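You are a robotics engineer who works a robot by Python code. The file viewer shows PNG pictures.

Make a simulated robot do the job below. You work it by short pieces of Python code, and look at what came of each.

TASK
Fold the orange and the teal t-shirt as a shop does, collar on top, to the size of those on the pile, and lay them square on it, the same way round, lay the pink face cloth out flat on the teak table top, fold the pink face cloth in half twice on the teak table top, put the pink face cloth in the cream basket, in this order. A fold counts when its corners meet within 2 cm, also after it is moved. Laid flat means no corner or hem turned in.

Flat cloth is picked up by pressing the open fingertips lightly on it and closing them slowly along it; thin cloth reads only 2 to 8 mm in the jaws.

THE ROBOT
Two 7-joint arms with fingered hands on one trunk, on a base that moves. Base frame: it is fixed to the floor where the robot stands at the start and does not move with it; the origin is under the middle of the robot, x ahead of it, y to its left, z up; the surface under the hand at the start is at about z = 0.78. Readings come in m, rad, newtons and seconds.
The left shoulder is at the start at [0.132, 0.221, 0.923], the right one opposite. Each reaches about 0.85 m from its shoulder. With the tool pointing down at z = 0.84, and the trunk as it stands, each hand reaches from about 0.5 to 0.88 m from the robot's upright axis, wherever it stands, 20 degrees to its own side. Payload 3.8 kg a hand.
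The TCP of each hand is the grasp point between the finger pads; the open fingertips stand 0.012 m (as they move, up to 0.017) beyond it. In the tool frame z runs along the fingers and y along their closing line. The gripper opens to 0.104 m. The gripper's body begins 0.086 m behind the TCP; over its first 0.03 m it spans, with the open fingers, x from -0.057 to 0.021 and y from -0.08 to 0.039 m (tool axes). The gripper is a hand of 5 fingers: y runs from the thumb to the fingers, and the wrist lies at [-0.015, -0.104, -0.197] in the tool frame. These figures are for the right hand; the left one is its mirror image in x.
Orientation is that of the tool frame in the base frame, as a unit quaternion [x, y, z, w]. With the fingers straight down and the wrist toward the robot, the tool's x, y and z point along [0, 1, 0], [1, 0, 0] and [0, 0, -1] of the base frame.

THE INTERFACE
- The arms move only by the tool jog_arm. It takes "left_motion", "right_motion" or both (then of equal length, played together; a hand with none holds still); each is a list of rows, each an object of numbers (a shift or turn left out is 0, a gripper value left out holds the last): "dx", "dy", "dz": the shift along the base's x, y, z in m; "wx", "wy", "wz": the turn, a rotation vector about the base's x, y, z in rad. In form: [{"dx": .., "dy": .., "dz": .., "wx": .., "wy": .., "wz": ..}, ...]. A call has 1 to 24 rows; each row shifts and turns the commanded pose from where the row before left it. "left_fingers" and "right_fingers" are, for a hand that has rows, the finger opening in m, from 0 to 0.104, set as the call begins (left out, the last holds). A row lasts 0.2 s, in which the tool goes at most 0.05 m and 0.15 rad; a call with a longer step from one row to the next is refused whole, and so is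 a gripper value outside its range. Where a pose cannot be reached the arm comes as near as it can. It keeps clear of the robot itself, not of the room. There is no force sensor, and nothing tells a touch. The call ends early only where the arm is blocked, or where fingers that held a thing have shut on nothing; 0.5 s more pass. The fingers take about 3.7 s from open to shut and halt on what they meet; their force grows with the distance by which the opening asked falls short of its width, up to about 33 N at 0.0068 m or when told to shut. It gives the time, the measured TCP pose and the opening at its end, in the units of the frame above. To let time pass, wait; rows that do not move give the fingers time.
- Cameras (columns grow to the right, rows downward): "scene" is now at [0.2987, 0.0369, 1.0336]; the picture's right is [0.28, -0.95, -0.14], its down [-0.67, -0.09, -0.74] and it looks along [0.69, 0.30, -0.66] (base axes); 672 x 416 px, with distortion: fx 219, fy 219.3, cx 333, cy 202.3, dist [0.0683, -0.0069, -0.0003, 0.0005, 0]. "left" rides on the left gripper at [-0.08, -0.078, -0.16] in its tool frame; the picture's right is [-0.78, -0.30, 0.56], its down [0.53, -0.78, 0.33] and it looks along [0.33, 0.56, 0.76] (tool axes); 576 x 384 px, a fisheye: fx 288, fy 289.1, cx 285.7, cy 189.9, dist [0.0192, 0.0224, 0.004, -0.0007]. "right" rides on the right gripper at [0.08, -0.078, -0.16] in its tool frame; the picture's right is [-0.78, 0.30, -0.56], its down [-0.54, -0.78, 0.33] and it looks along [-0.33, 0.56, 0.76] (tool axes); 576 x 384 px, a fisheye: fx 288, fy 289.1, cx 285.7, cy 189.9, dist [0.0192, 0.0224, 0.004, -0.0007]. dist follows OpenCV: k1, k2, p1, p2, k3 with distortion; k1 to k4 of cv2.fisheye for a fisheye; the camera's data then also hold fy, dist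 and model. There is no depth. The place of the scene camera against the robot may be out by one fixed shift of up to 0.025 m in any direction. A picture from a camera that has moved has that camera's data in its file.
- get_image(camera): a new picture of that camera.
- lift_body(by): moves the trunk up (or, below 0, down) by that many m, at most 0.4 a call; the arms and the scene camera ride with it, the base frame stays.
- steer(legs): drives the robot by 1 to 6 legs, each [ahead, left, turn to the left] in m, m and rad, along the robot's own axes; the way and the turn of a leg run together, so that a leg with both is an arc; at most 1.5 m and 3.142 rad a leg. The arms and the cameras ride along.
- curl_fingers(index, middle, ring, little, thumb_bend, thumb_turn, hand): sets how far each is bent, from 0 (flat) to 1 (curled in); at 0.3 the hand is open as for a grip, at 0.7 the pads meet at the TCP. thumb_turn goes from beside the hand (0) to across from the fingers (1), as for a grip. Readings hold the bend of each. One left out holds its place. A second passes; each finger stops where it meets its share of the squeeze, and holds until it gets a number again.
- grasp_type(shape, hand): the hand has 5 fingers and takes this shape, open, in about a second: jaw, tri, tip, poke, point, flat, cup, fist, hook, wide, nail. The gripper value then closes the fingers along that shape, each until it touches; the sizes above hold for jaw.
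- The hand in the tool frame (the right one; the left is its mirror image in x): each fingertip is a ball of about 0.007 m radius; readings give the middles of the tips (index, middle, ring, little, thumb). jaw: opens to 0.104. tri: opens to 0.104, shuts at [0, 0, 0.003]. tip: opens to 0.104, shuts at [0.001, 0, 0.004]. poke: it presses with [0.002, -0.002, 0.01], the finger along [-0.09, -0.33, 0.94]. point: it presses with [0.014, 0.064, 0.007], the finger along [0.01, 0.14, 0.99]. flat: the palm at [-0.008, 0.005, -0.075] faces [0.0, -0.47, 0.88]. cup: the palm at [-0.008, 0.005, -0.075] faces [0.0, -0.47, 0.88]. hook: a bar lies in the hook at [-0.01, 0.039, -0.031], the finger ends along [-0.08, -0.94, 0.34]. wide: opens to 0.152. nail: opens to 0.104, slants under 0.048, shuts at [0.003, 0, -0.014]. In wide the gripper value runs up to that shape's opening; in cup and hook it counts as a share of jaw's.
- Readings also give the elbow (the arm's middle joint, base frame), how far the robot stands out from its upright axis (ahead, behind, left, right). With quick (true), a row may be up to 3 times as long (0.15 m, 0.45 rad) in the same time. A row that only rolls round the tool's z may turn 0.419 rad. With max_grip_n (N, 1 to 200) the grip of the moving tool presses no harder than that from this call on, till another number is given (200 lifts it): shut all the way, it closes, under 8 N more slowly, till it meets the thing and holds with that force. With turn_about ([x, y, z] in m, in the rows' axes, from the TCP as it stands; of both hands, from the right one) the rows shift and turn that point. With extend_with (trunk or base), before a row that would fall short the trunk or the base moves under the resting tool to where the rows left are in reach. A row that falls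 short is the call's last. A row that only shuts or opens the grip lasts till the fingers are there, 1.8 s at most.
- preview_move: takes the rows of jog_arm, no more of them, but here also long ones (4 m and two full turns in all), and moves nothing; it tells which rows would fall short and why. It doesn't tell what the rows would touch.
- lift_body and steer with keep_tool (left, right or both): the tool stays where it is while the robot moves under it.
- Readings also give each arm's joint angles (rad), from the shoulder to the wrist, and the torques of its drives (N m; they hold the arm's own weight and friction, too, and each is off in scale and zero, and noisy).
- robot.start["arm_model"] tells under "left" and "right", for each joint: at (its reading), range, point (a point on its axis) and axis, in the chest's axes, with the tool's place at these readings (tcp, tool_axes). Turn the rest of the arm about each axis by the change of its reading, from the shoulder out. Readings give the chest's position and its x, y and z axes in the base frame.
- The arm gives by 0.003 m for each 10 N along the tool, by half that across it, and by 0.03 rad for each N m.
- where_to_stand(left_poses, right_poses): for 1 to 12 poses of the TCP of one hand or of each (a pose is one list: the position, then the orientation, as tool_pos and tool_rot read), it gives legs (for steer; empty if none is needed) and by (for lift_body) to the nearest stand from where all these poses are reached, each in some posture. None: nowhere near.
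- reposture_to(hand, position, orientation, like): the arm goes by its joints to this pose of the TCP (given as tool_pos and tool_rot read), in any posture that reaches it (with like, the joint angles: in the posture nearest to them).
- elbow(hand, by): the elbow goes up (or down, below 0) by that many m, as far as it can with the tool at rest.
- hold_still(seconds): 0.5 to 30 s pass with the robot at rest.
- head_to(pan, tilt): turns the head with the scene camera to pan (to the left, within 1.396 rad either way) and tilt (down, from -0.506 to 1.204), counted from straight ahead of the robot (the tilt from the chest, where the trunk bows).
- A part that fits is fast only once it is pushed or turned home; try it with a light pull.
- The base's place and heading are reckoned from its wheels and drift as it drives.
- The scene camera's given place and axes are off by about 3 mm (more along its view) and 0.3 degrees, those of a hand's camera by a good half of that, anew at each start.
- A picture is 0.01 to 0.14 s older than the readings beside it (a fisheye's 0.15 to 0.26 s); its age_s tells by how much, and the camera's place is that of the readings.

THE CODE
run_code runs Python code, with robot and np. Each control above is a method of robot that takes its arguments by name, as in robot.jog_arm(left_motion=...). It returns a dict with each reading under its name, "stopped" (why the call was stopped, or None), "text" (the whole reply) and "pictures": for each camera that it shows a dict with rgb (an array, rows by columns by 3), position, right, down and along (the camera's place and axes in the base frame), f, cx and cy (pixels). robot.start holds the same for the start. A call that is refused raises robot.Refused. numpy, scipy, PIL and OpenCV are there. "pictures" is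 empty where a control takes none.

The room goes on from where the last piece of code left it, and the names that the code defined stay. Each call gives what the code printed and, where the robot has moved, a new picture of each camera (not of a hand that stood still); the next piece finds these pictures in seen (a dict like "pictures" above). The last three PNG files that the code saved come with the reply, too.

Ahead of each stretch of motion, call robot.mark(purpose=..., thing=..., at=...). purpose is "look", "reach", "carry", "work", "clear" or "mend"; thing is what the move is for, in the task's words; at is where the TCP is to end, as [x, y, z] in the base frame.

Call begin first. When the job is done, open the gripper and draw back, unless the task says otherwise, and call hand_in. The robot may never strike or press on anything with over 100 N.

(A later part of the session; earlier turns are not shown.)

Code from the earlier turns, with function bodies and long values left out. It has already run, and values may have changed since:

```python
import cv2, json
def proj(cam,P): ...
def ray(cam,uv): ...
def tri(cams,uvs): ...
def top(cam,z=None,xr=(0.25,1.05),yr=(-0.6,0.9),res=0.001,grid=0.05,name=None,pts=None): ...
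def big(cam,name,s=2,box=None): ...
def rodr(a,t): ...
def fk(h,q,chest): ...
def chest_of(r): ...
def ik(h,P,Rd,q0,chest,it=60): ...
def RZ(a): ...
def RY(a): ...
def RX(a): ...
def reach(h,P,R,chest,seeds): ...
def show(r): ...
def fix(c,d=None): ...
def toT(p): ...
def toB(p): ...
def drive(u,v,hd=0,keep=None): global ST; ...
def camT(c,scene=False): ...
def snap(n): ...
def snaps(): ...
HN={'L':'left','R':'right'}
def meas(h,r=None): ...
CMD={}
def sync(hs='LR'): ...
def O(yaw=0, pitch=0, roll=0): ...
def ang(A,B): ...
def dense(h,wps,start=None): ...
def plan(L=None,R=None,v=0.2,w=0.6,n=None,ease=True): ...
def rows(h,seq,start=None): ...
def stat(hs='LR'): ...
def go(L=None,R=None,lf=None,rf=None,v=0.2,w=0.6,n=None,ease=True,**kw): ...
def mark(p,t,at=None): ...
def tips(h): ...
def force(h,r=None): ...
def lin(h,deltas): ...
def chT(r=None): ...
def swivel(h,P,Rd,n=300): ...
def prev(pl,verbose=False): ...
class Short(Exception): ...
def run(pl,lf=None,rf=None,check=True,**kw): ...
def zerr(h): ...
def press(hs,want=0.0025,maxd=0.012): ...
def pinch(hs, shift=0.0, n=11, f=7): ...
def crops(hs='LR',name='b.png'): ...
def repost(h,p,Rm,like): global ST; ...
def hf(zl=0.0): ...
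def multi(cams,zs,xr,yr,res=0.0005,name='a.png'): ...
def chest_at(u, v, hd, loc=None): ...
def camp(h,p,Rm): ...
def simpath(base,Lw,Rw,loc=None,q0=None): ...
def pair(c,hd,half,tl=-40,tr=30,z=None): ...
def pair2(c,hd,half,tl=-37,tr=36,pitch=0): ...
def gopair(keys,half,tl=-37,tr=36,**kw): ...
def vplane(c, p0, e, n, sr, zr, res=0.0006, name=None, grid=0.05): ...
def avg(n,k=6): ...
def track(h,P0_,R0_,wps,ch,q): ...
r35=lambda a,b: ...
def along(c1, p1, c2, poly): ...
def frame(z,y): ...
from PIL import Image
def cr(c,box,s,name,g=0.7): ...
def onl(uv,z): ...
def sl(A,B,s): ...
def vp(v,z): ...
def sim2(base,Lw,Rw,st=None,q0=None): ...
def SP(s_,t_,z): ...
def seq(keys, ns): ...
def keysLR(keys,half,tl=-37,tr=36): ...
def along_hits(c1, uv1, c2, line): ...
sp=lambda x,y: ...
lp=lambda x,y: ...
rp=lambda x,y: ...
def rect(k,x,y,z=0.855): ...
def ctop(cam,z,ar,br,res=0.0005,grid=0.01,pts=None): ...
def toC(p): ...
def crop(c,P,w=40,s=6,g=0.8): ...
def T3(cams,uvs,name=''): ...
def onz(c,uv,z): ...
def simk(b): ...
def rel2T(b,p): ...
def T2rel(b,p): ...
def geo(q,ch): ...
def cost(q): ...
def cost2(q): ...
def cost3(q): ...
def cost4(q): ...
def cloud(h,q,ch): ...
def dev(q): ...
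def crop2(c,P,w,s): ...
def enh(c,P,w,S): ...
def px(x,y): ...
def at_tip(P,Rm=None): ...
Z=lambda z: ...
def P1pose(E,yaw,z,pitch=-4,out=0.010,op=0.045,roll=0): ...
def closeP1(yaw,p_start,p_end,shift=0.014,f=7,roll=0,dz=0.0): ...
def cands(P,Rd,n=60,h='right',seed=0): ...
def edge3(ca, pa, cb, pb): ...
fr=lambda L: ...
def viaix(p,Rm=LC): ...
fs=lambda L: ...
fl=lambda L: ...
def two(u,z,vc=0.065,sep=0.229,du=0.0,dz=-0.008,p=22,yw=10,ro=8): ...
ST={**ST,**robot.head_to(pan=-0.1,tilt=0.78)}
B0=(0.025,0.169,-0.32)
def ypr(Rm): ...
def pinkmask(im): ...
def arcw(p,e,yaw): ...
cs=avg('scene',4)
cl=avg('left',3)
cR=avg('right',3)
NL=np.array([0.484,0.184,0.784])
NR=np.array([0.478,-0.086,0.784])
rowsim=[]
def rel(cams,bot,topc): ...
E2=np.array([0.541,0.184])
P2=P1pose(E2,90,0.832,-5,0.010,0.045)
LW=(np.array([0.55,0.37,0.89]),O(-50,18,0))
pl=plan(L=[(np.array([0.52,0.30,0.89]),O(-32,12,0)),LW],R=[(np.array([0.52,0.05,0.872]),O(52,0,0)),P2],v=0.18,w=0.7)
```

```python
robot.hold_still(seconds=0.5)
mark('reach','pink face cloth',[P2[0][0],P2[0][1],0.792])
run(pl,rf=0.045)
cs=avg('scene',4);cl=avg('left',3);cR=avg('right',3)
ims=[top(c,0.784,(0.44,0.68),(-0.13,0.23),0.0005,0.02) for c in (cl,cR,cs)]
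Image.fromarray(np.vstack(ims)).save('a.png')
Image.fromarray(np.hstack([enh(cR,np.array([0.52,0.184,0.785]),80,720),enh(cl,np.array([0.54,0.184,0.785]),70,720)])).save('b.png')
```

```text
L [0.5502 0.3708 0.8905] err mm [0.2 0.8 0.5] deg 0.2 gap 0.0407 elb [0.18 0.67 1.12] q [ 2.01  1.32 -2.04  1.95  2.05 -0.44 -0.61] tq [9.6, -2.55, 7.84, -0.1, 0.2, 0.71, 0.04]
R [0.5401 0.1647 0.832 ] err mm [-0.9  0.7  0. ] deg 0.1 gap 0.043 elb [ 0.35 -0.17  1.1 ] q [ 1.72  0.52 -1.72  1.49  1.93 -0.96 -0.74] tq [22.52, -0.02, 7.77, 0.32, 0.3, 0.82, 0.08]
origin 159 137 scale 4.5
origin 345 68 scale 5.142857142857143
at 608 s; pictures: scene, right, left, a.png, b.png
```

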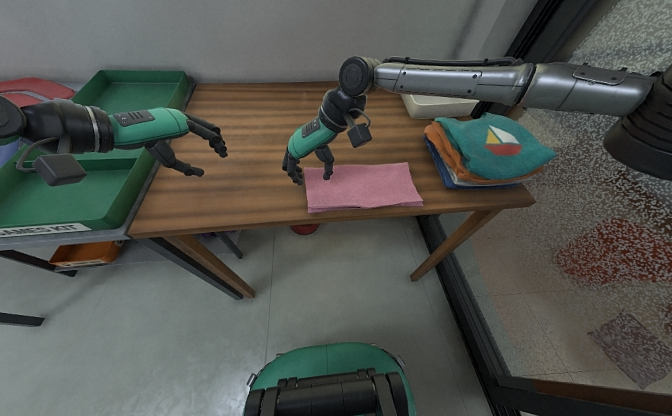

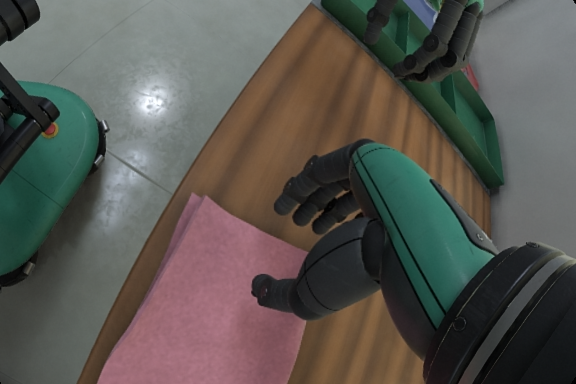

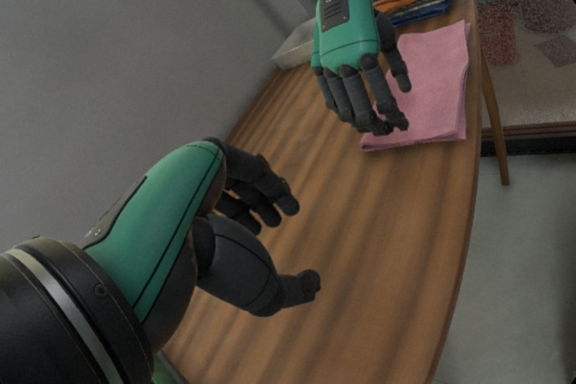

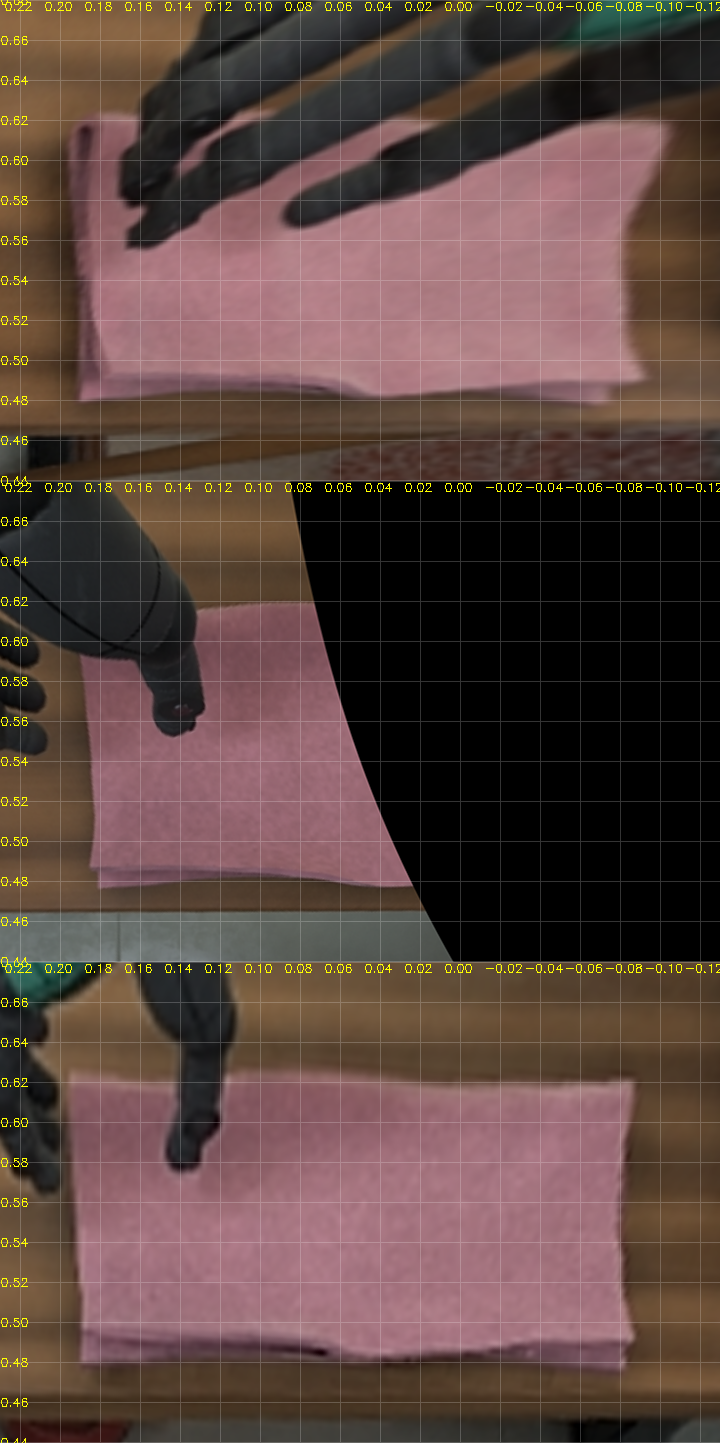

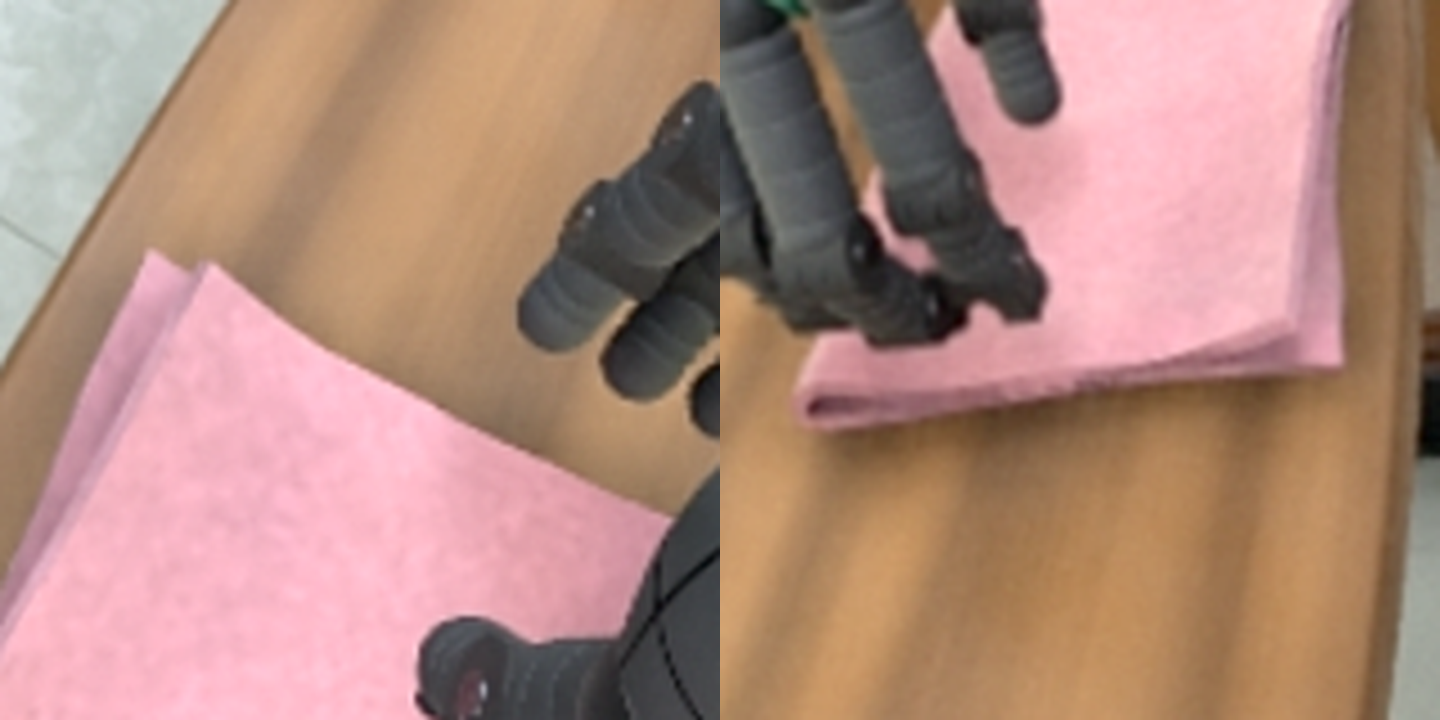

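```python
def closeP(h,yaw,p_start,p_end,shift=0.014,f=7,roll=0,dz=0.0):
    p0=CMD[h][0].copy();n=np.array([np.cos(np.radians(yaw)),np.sin(np.radians(yaw)),0])
    w=[0,0.04,0.1,0.2,0.32,0.47,0.63,0.8,1]
    ks=[(p0-n*shift*k/9+Z(dz*k/9),O(yaw,p_start+(p_end-p_start)*w[k-1],roll)) for k in range(1,10)];ks+=[ks[-1]]*4
    run({h:ks},**{('lf' if h=='L' else 'rf'):0},max_grip_n=f,check=False);print(ST[HN[h]+'_fingertips']);return CMD[h][0].copy(),n
E2=np.array([0.541,0.1845])
P2=P1pose(E2,90,0.7908,-5,0.010,0.043)
go(R=[(P2[0]+Z(0.012),P2[1]),P2],n=5)
press('R',want=0.0026,maxd=0.006)
T0=tips('R');print(T0.round(4))
c0r=snap('right');c0l=snap('left')
closeP('R',90,-5,-9,shift=0.013)
cs=avg('scene',2);cl=avg('left',2);cR=avg('right',2)
Pq=np.array([0.54,0.165,0.79])
Image.fromarray(np.vstack([np.hstack([enh(c0r,Pq,90,560),enh(c0l,Pq,60,560)]),np.hstack([enh(cR,Pq,90,560),enh(cl,Pq,60,560)])])).save('a.png')
```

```text
R [0.5405 0.166  0.7921] err mm [-0.5  0.5  1.3] deg 0.1 gap 0.0434 elb [ 0.35 -0.17  1.08] q [ 1.66  0.49 -1.76  1.45  1.91 -0.89 -0.78] tq [19.6, -0.57, 6.79, -0.06, 0.21, 0.58, 0.02]
R [0.5409 0.1663 0.7914] err mm [-0.1  0.8  2.2] deg 0.2 gap 0.0472 elb [ 0.35 -0.17  1.08] q [ 1.66  0.49 -1.76  1.44  1.91 -0.89 -0.79] tq [19.33, -0.58, 6.38, 0.39, 0.13, 0.53, 0.03]
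[[0.5348 0.1947 0.786 ]
 [0.552  0.1952 0.7855]
 [0.5675 0.1963 0.7886]
 [0.5841 0.1994 0.8015]
 [0.5403 0.1361 0.7917]]
R [0.54   0.1533 0.7914] err mm [-1.   0.8  2.2] deg 0.1 gap 0.0022 elb [ 0.35 -0.16  1.08] q [ 1.69  0.49 -1.78  1.45  1.87 -0.93 -0.74] tq [19.65, -0.22, 5.49, 0.03, 0.13, 0.51, 0.03]
[[0.0058, 0.0046, 0.0034], [-0.0105, 0.0048, 0.0047], [-0.0274, 0.001, 0.0005], [-0.0429, 0.0018, -0.0124], [0.0005, -0.0173, 0.004]]
origin 187 154 scale 3.111111111111111
origin 356 63 scale 4.666666666666667
origin 195 138 scale 3.111111111111111
origin 356 64 scale 4.666666666666667
at 613 s; pictures: scene, right, a.png
```

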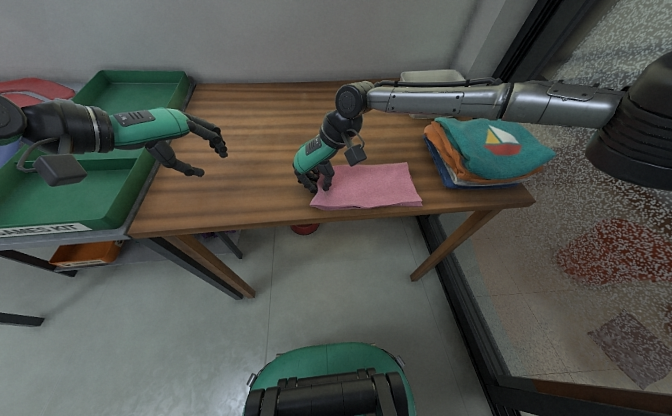

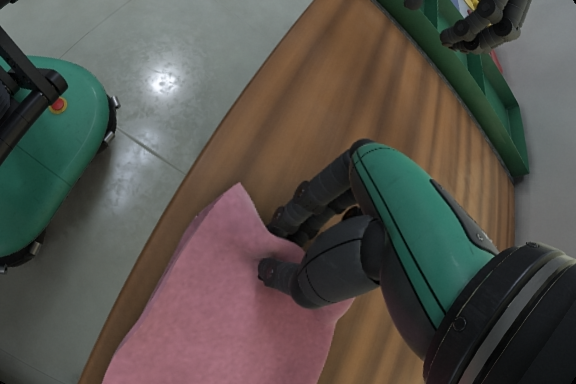

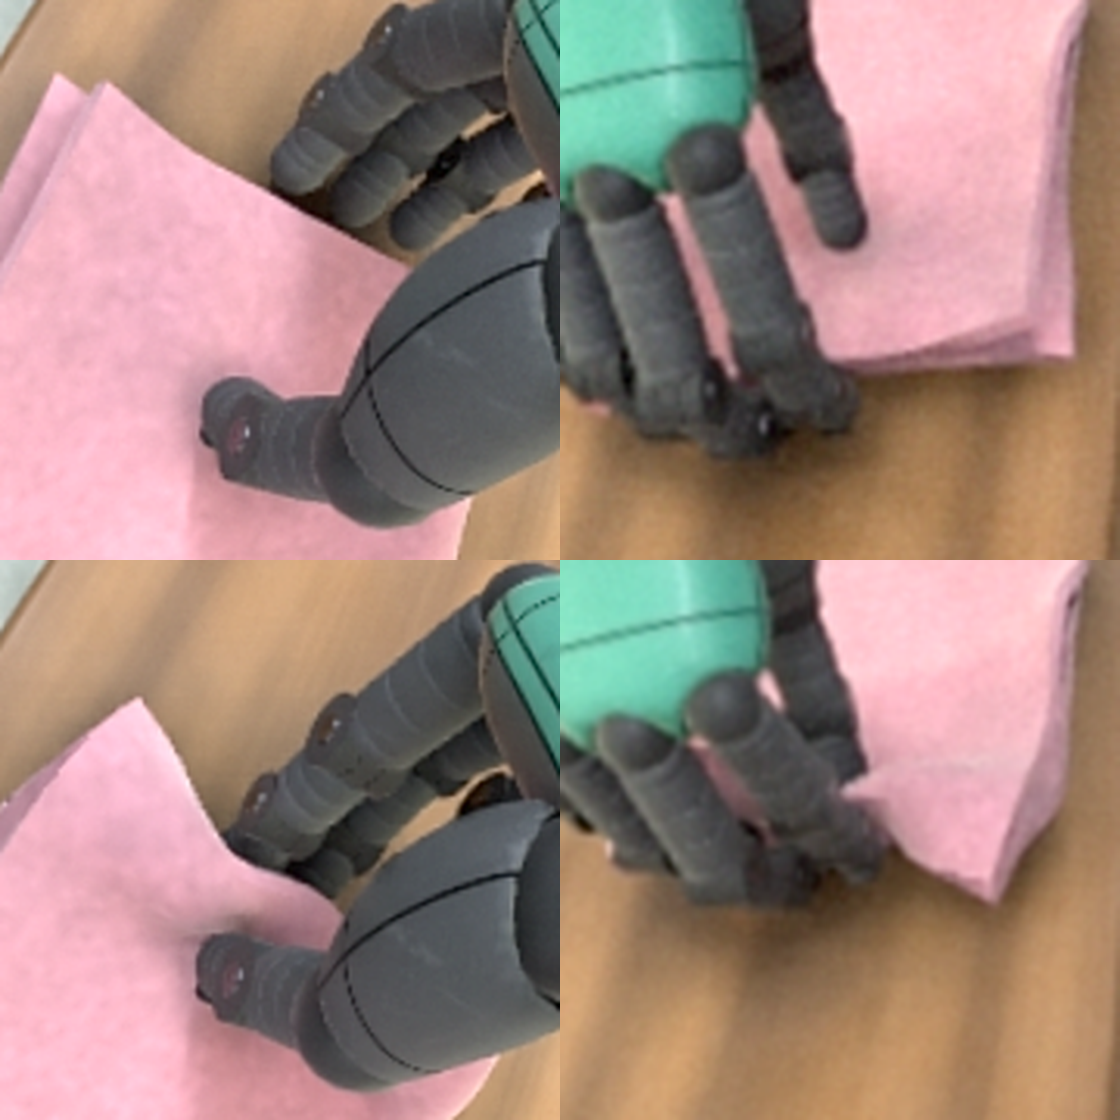

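```python
mark('work','pink face cloth',[0.535,-0.032,0.816])
go(R=[(np.array([0.541,0.147,0.815]),O(90,-8)),(np.array([0.540,0.122,0.848]),O(90,-6))],v=0.08)
cs=avg('scene',2);cl=avg('left',3);cR=avg('right',2)
print(ST['right_fingertips'])
Pq=np.array([0.535,0.125,0.83])
Image.fromarray(np.hstack([enh(cR,Pq,110,720),enh(cl,Pq,55,720)])).save('a.png')
```

```text
R [0.5385 0.1221 0.8477] err mm [-1.5  0.1 -0.3] deg 0.1 gap 0.0005 elb [ 0.33 -0.2   1.11] q [ 1.75  0.63 -1.72  1.56  1.95 -1.   -0.78] tq [21.98, -0.73, 7.99, -0.41, 0.51, 0.5, 0.06]
[[0.0058, 0.0064, 0.0045], [-0.0113, 0.0031, 0.0047], [-0.0274, 0.001, 0.0005], [-0.0429, 0.0018, -0.0124], [0.0001, -0.0155, 0.002]]
origin 155 129 scale 3.272727272727273
origin 358 21 scale 6.545454545454546
at 615 s; pictures: scene, right, a.png
```

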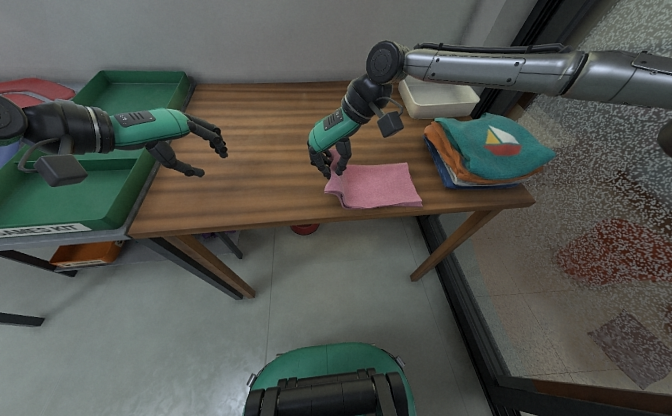

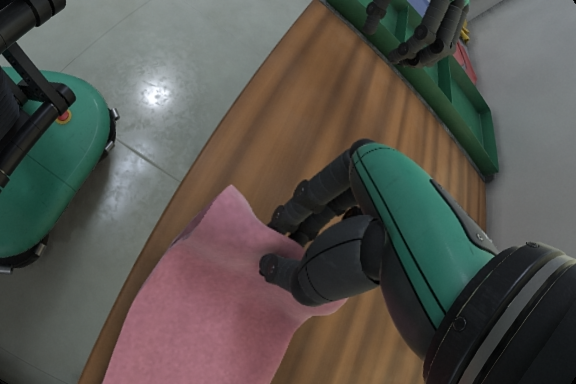

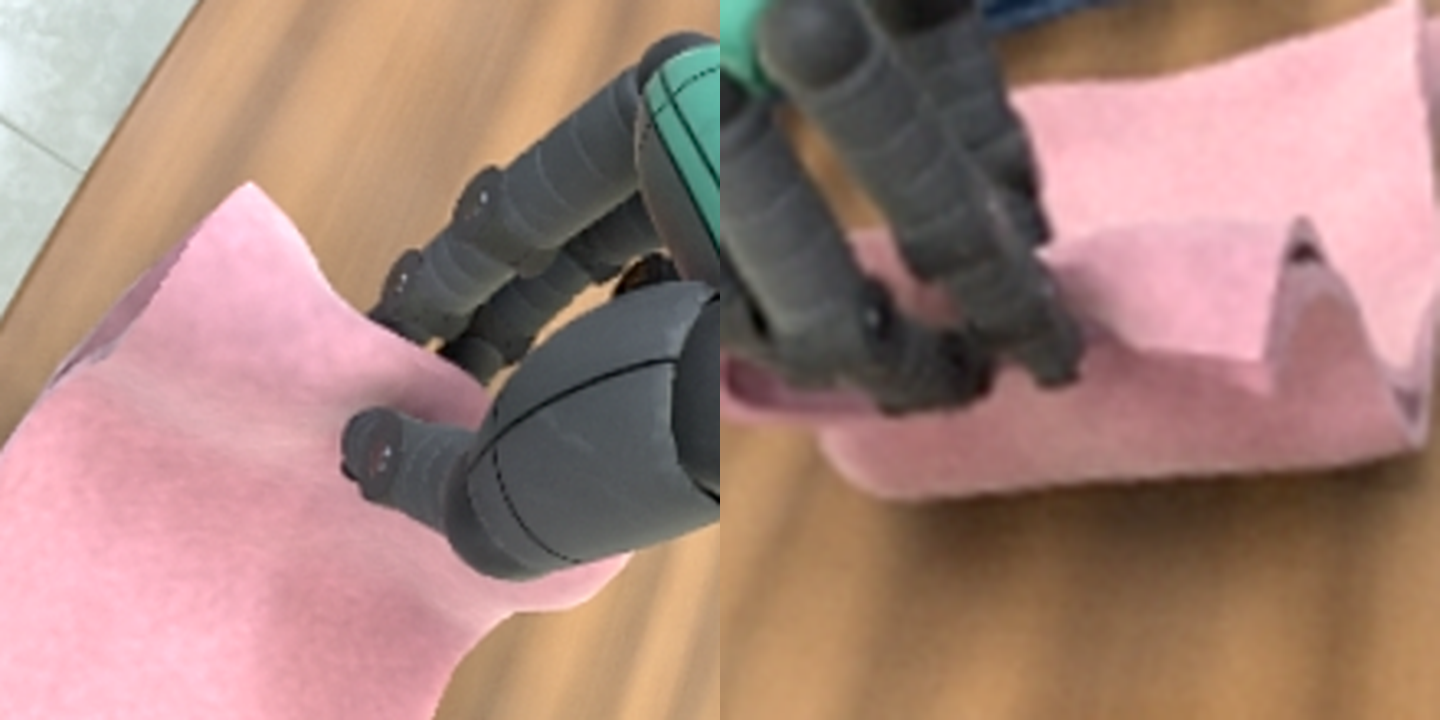

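```python
go(R=[(np.array([0.539,0.085,0.869]),O(90,-4)),(np.array([0.538,0.045,0.869]),O(90,-2)),(np.array([0.537,0.003,0.848]),O(90,0)),(np.array([0.536,-0.024,0.820]),O(90,2))],v=0.08)
cs=avg('scene',4);cl=avg('left',4);cR=avg('right',3)
print(ST['right_fingertips'],tips('R').round(4))
ims=[top(c,0.784,(0.44,0.66),(-0.13,0.13),0.0005,0.02) for c in (cR,cs,cl)]
Image.fromarray(np.hstack(ims)).save('a.png')
Pq=np.array([0.54,-0.01,0.80])
Image.fromarray(np.hstack([enh(cs,Pq,50,720),crop(cl,Pq,45,8)])).save('b.png')
```

```text
R [ 0.5349 -0.0232  0.8197] err mm [-1.1  0.8 -0.3] deg 0.3 gap 0.0004 elb [ 0.26 -0.28  1.08] q [ 1.61  1.   -1.64  1.56  2.14 -1.06 -1.24] tq [18.63, 0.21, 7.57, 0.17, 0.63, 0.45, 0.03]
[[0.0058, 0.0064, 0.0045], [-0.0097, 0.0036, 0.0051], [-0.0274, 0.001, 0.0005], [-0.0429, 0.0018, -0.0124], [0.0001, -0.0155, 0.002]] [[ 0.5291 -0.0167  0.8154]
 [ 0.5446 -0.0194  0.8148]
 [ 0.5623 -0.0222  0.8194]
 [ 0.5778 -0.0219  0.8324]
 [ 0.5348 -0.0386  0.8171]]
origin 337 132 scale 7.2
at 618 s; pictures: scene, right, a.png, b.png
```

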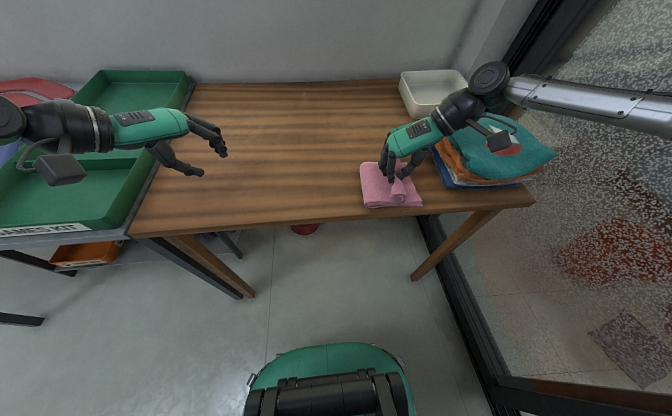

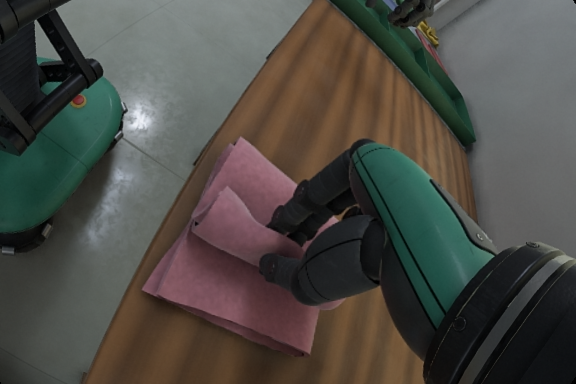

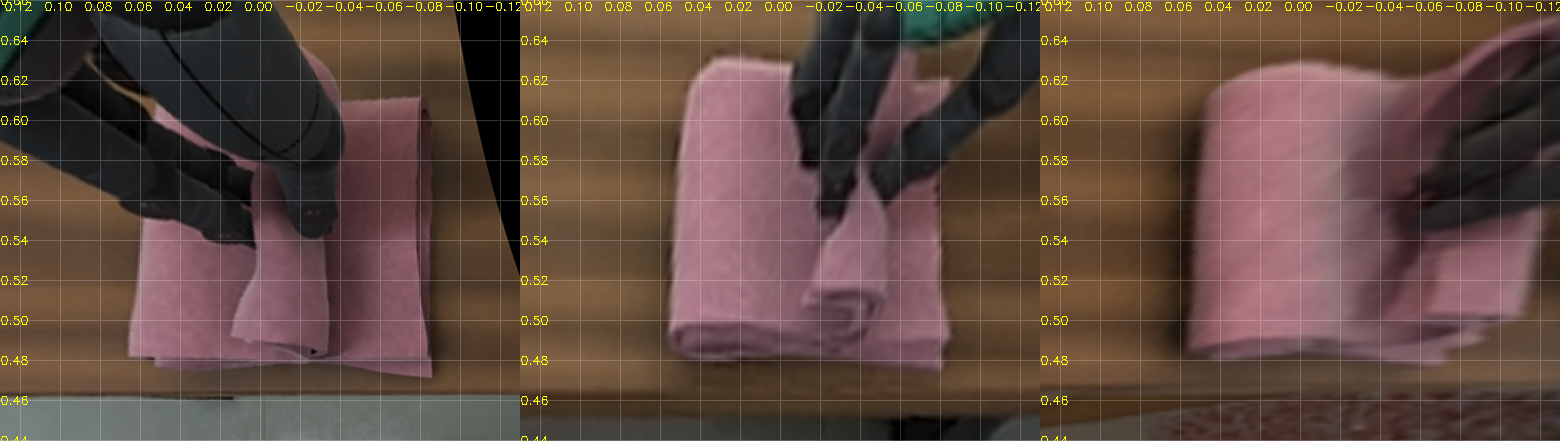

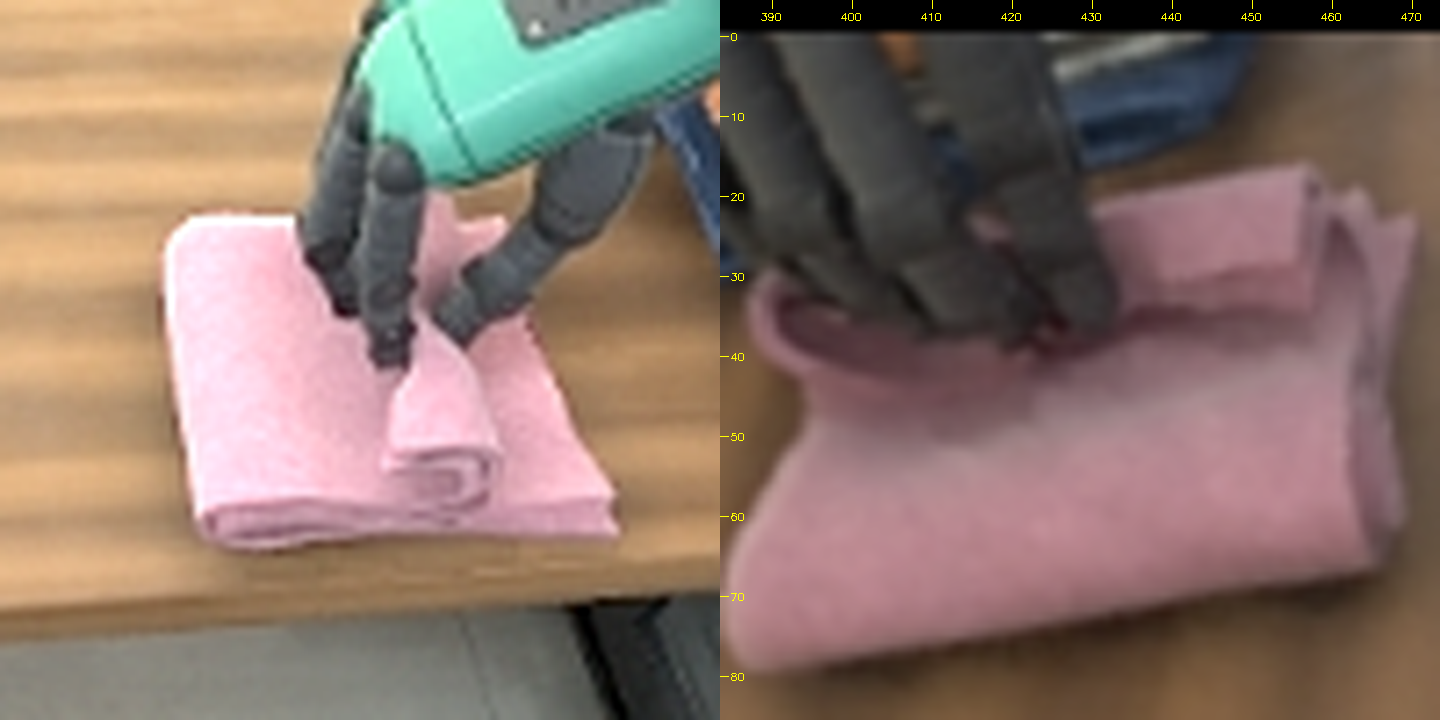

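```python
def side(cam,u,vr,zr,res=0.0002,grid=0.01):
    vs=np.arange(vr[1],vr[0],-res);zs=np.arange(zr[1],zr[0],-res);V,Zz=np.meshgrid(vs,zs)
    uv=proj(cam,np.stack([np.full_like(V,u),V,Zz],-1)).astype(np.float32)
    im=cv2.remap(cam['rgb'],uv[...,0],uv[...,1],cv2.INTER_LANCZOS4).astype(float);im=(np.clip((im-im.min())/(np.percentile(im,98)-im.min()),0,1)*255).astype(np.uint8);im=np.ascontiguousarray(im);ov=im.copy()
    for x in np.arange(np.ceil(vr[0]/grid)*grid,vr[1],grid): k=int(round((vr[1]-x)/res));cv2.line(ov,(k,0),(k,im.shape[0]),(255,255,255),1);cv2.putText(im,'%d'%round(x*100),(k-8,12),0,0.4,(255,255,0),1)
    for x in np.arange(np.ceil(zr[0]/grid)*grid,zr[1],grid): k=int(round((zr[1]-x)/res));cv2.line(ov,(0,k),(im.shape[1],k),(255,255,255),1);cv2.putText(im,'%d'%round(x*100),(0,k+4),0,0.4,(255,255,0),1)
    return cv2.addWeighted(im,0.85,ov,0.15,0)
cs=avg('scene',10)
Image.fromarray(side(cs,0.482,(-0.10,0.08),(0.765,0.86),0.00014)).save('a.png')
Image.fromarray(enh(cR,np.array([0.49,-0.02,0.79]),95,950)).save('b.png')
print(cR['position'],cs['position'])
```

```text
origin 113 122 scale 5.0
[ 0.4541434  -0.10683301  0.9761    ] [0.20741177 0.16510674 1.2133    ]
at 618 s; pictures: a.png, b.png
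```

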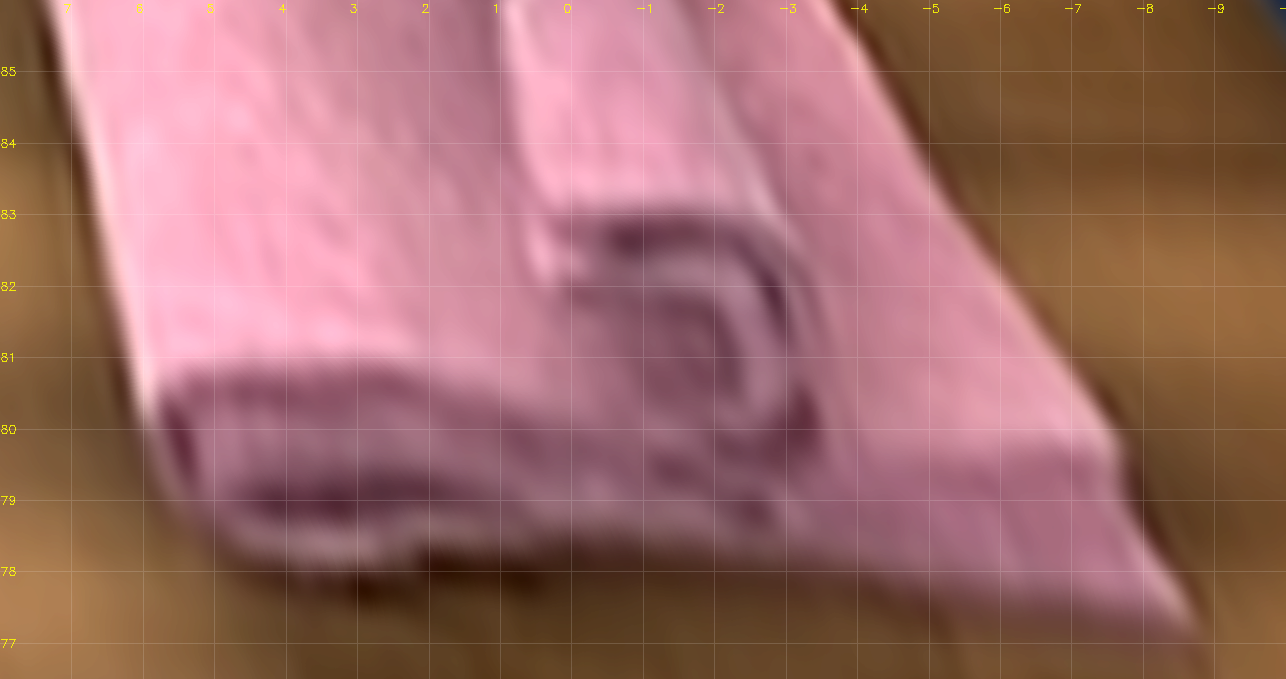

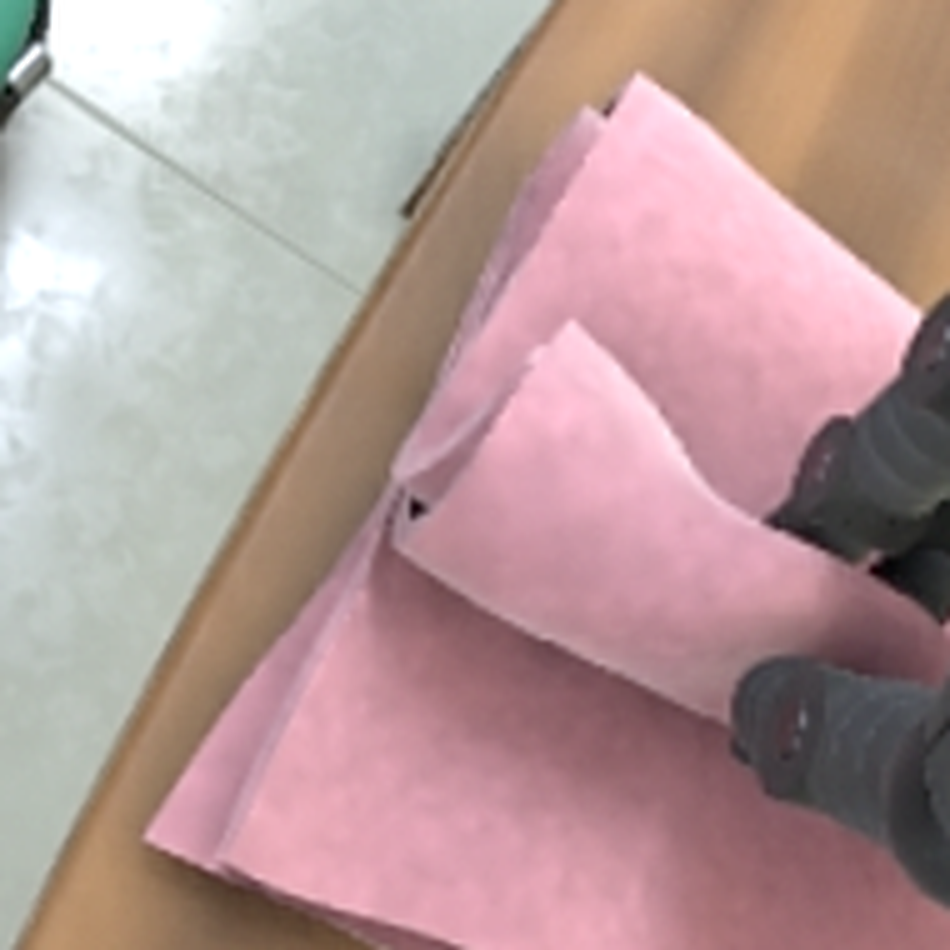

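```python
go(R=[(np.array([0.5325,-0.032,0.8165]),O(95,2))],n=4)
print(tips('R').round(4))
mark('clear','pink face cloth',[0.52,-0.075,0.875])
ds=[[0,0,0],[0,-0.002,0],[0,-0.004,0],[0,-0.005,0],[0,-0.005,0],[0,-0.006,0],[0,-0.008,0],[0,-0.009,0],[0,-0.008,0.001],[0,-0.005,0.004],[0,-0.002,0.012]]
pl={'R':lin('R',ds)}
sv=dict(CMD);CMD['R']=pl['R'][-1]
p2=plan(R=[(np.array([0.525,-0.075,0.88]),O(80,6))],v=0.1)
CMD.update(sv)
run({'R':pl['R']+p2['R']},rf=0.04)
robot.hold_still(seconds=1.0)
cs=avg('scene',8);cl=avg('left',4);cR=avg('right',4)
ims=[top(c,0.786,(0.44,0.66),(-0.13,0.10),0.0005,0.02) for c in (cR,cs,cl)]
Image.fromarray(np.hstack(ims)).save('a.png')
Pq=np.array([0.54,-0.02,0.79])
Image.fromarray(np.hstack([enh(cs,Pq,45,720),enh(cR,np.array([0.52,-0.04,0.79]),85,720)])).save('b.png')
```

```text
R [ 0.5318 -0.0318  0.8166] err mm [-0.7  0.2  0.1] deg 0.2 gap 0.0004 elb [ 0.26 -0.28  1.08] q [ 1.59  0.99 -1.63  1.52  2.16 -1.13 -1.34] tq [19.7, 0.01, 7.79, 0.32, 0.71, 0.07, 0.0]
[[ 0.5255 -0.0258  0.8123]
 [ 0.5412 -0.0272  0.8117]
 [ 0.559  -0.0284  0.8162]
 [ 0.5744 -0.0267  0.8292]
 [ 0.5323 -0.0463  0.8127]]
R [ 0.5235 -0.0736  0.8806] err mm [-1.5  1.4  0.6] deg 0.4 gap 0.0398 elb [ 0.21 -0.32  1.1 ] q [ 1.69  1.22 -1.62  1.68  2.22 -1.07 -1.15] tq [15.72, 0.08, 8.38, 0.02, 0.86, 0.41, 0.01]
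origin 345 139 scale 8.0
origin 141 150 scale 4.235294117647059
at 624 s; pictures: scene, right, a.png, b.png
```

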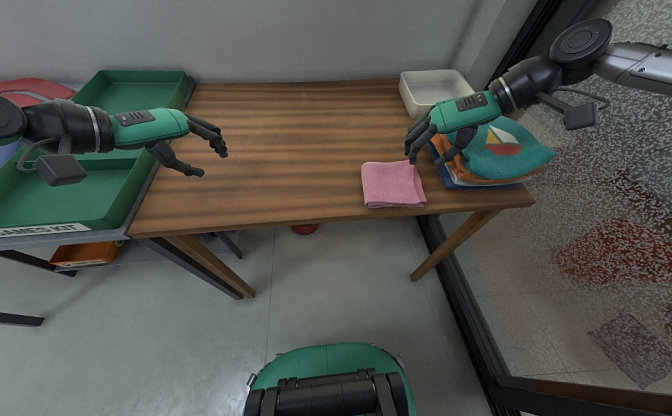

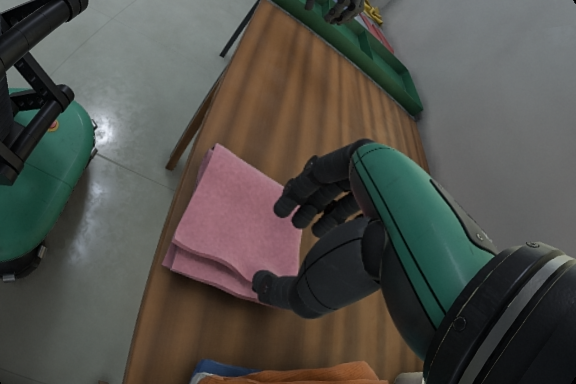

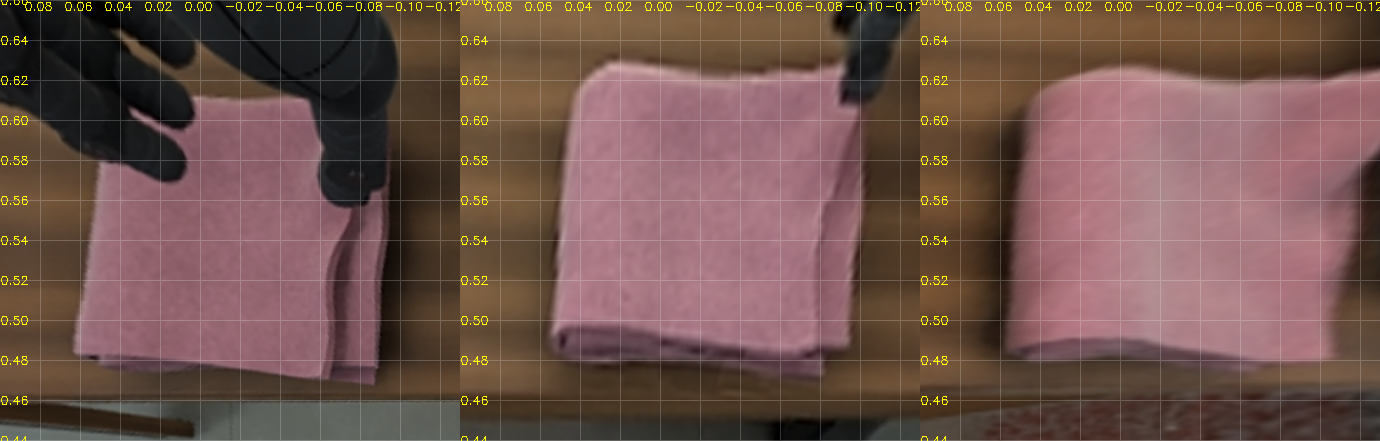

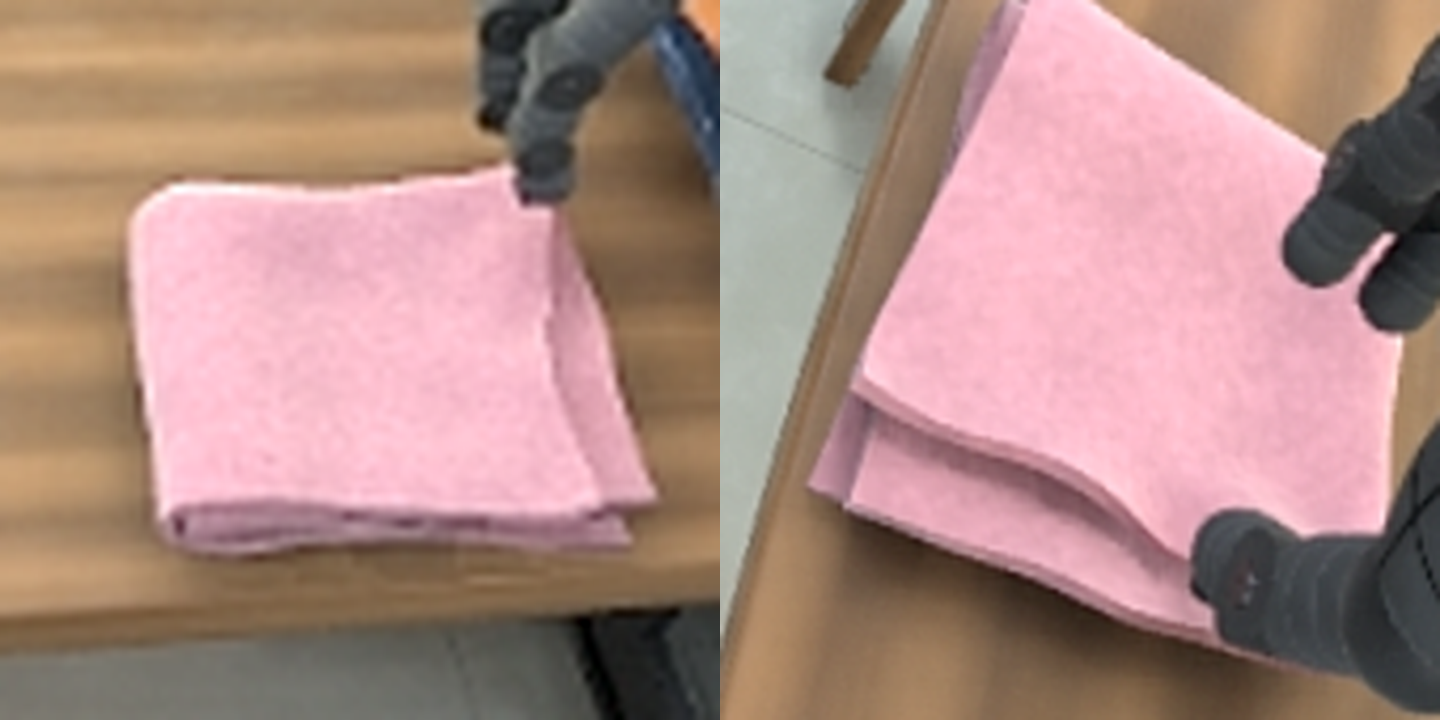

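```python
Pc=np.array([0.478,-0.08,0.79])
Image.fromarray(np.hstack([crop(cs,Pc,15,16),crop(cR,Pc,30,8),crop(cl,Pc,15,16)])).save('a.png')
fs=lambda x,y:(345+x/8-0.45,139+y/8-0.45);fr=lambda x,y:(141+(x-720)/4.235-0.4,150+y/4.235-0.4)
C={}
for k,(a,b) in {'L1':((633,545),(808,487)),'L3':((657,497),(853,502)),'L4':((602,500),(862,373))}.items():
    C[k],e=tri([cs,cR],[fs(*a),fr(*b)]);print(k,C[k].round(4),e)
import itertools
for a,b in itertools.combinations(C,2): print(a,b,((C[a]-C[b])*1000).round(1),round(np.linalg.norm(C[a]-C[b])*1000,1))
print(cR['position'])
```

```text
L1 [ 0.4712 -0.0847  0.7822] [0.0028, 0.0028]
L3 [ 0.4781 -0.0886  0.7967] [0.0026, 0.0026]
L4 [ 0.471  -0.0665  0.8074] [0.0029, 0.0029]
L1 L3 [ -6.9   3.9 -14.5] 16.5
L1 L4 [  0.2 -18.2 -25.2] 31.1
L3 L4 [  7.  -22.1 -10.7] 25.5
[ 0.42828613 -0.1535754   1.0301    ]
at 624 s; pictures: a.png
```

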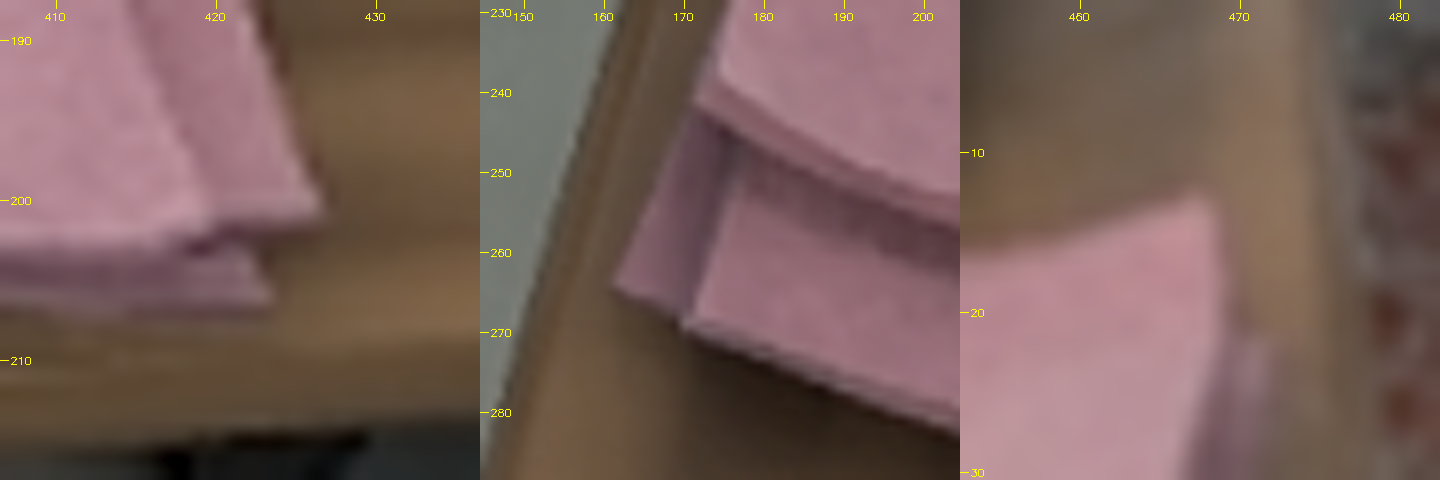

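```python
print('L4 with 3 cams',tri([cs,cR,cl],[fs(602,500),fr(862,373),(468.3,12.6)]),tri([cR,cl],[fr(862,373),(468.3,12.6)]))
print('L4 edge');edge3(cR,[fr(*p) for p in [(905,399),(950,422),(1000,440),(1055,457),(1100,483),(1140,522),(1180,555)]],cs,[fs(*p) for p in [(602,500),(590,475),(568,430),(553,385),(547,335),(552,290),(553,240),(550,205)]])
print('L3 edge');edge3(cR,[fr(*p) for p in [(900,520),(960,545),(1030,567),(1100,600),(1160,622),(1210,630)]],cs,[fs(*p) for p in [(657,497),(640,460),(622,400),(607,340),(590,290),(570,240),(558,205)]])
print('L4 near edge');edge3(cs,[fs(*p) for p in [(560,511),(500,514),(440,511),(380,505),(300,497),(220,498),(175,507)]],cR,[fr(*p) for p in [(862,373),(880,315),(915,245),(950,172),(985,95),(1020,20)]])
```

```text
L4 with 3 cams (array([ 0.47285512, -0.06634603,  0.80468893]), [0.0025, 0.0039, 0.0019]) (array([ 0.4719277 , -0.06620771,  0.8034281 ]), [0.0027, 0.0027])
L4 edge
[ 0.479 -0.068  0.803] [0.0, 0.0] 0.2
[ 0.49  -0.069  0.801] [0.0001, 0.0001] 1.1
[ 0.501 -0.068  0.8  ] [0.0001, 0.0001] 1.8
[ 0.513 -0.068  0.801] [0.0, 0.0] 2.6
[ 0.525 -0.07   0.8  ] [0.0, 0.0] 3.2
[ 0.538 -0.074  0.796] [0.0, 0.0] 3.7
[ 0.549 -0.078  0.794] [0.0001, 0.0001] 4.2
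L3 edge
[ 0.486 -0.089  0.794] [0.0, 0.0] 0.3
[ 0.5   -0.09   0.793] [0.0001, 0.0001] 1.1
[ 0.515 -0.091  0.795] [0.0, 0.0] 1.9
[ 0.532 -0.093  0.794] [0.0001, 0.0001] 2.6
[ 0.547 -0.094  0.795] [0.0, 0.0] 3.3
[ 0.558 -0.093  0.797] [0.0001, 0.0001] 3.9
L4 near edge
[ 0.469 -0.051  0.812] [0.0, 0.0] 1.4
[ 0.471 -0.035  0.808] [0.0, 0.0] 2.2
[ 0.473 -0.019  0.809] [0.0, 0.0] 3.0
[ 0.474 -0.001  0.812] [0.0, 0.0] 3.9
[0.477 0.021 0.815] [0.0006, 0.0006] 5.0
[0.484 0.038 0.799] [0.005, 0.005] 5.0
[0.488 0.048 0.788] [0.0065, 0.0065] 5.0
at 624 s; pictures: none, as the robot has not moved
```

```python
PF=(np.array([0.497,-0.0535,0.802]),O(90,0))
mark('mend','pink face cloth',PF[0])
go(R=[(PF[0]+Z(0.025),PF[1]),PF],rf=0.034,v=0.08)
print(tips('R').round(4))
cs=avg('scene',6);cl=avg('left',4);cR=avg('right',3)
Pq=np.array([0.50,-0.06,0.797])
Image.fromarray(np.hstack([crop(cs,Pq,30,12),enh(cR,Pq,70,720)])).save('a.png')
```

```text
R [ 0.4955 -0.0528  0.8024] err mm [-1.5  0.7  0.4] deg 0.2 gap 0.0356 elb [ 0.23 -0.31  1.08] q [ 1.58  1.14 -1.66  1.7   2.09 -1.03 -1.24] tq [14.89, 0.42, 7.14, 0.26, 0.23, 0.49, 0.05]
[[ 0.4894 -0.029   0.7989]
 [ 0.5064 -0.0285  0.7985]
 [ 0.5236 -0.0293  0.8021]
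 [ 0.5375 -0.0263  0.8141]
 [ 0.4953 -0.0774  0.7992]]
origin 207 186 scale 5.142857142857143
at 626 s; pictures: scene, right, a.png
```

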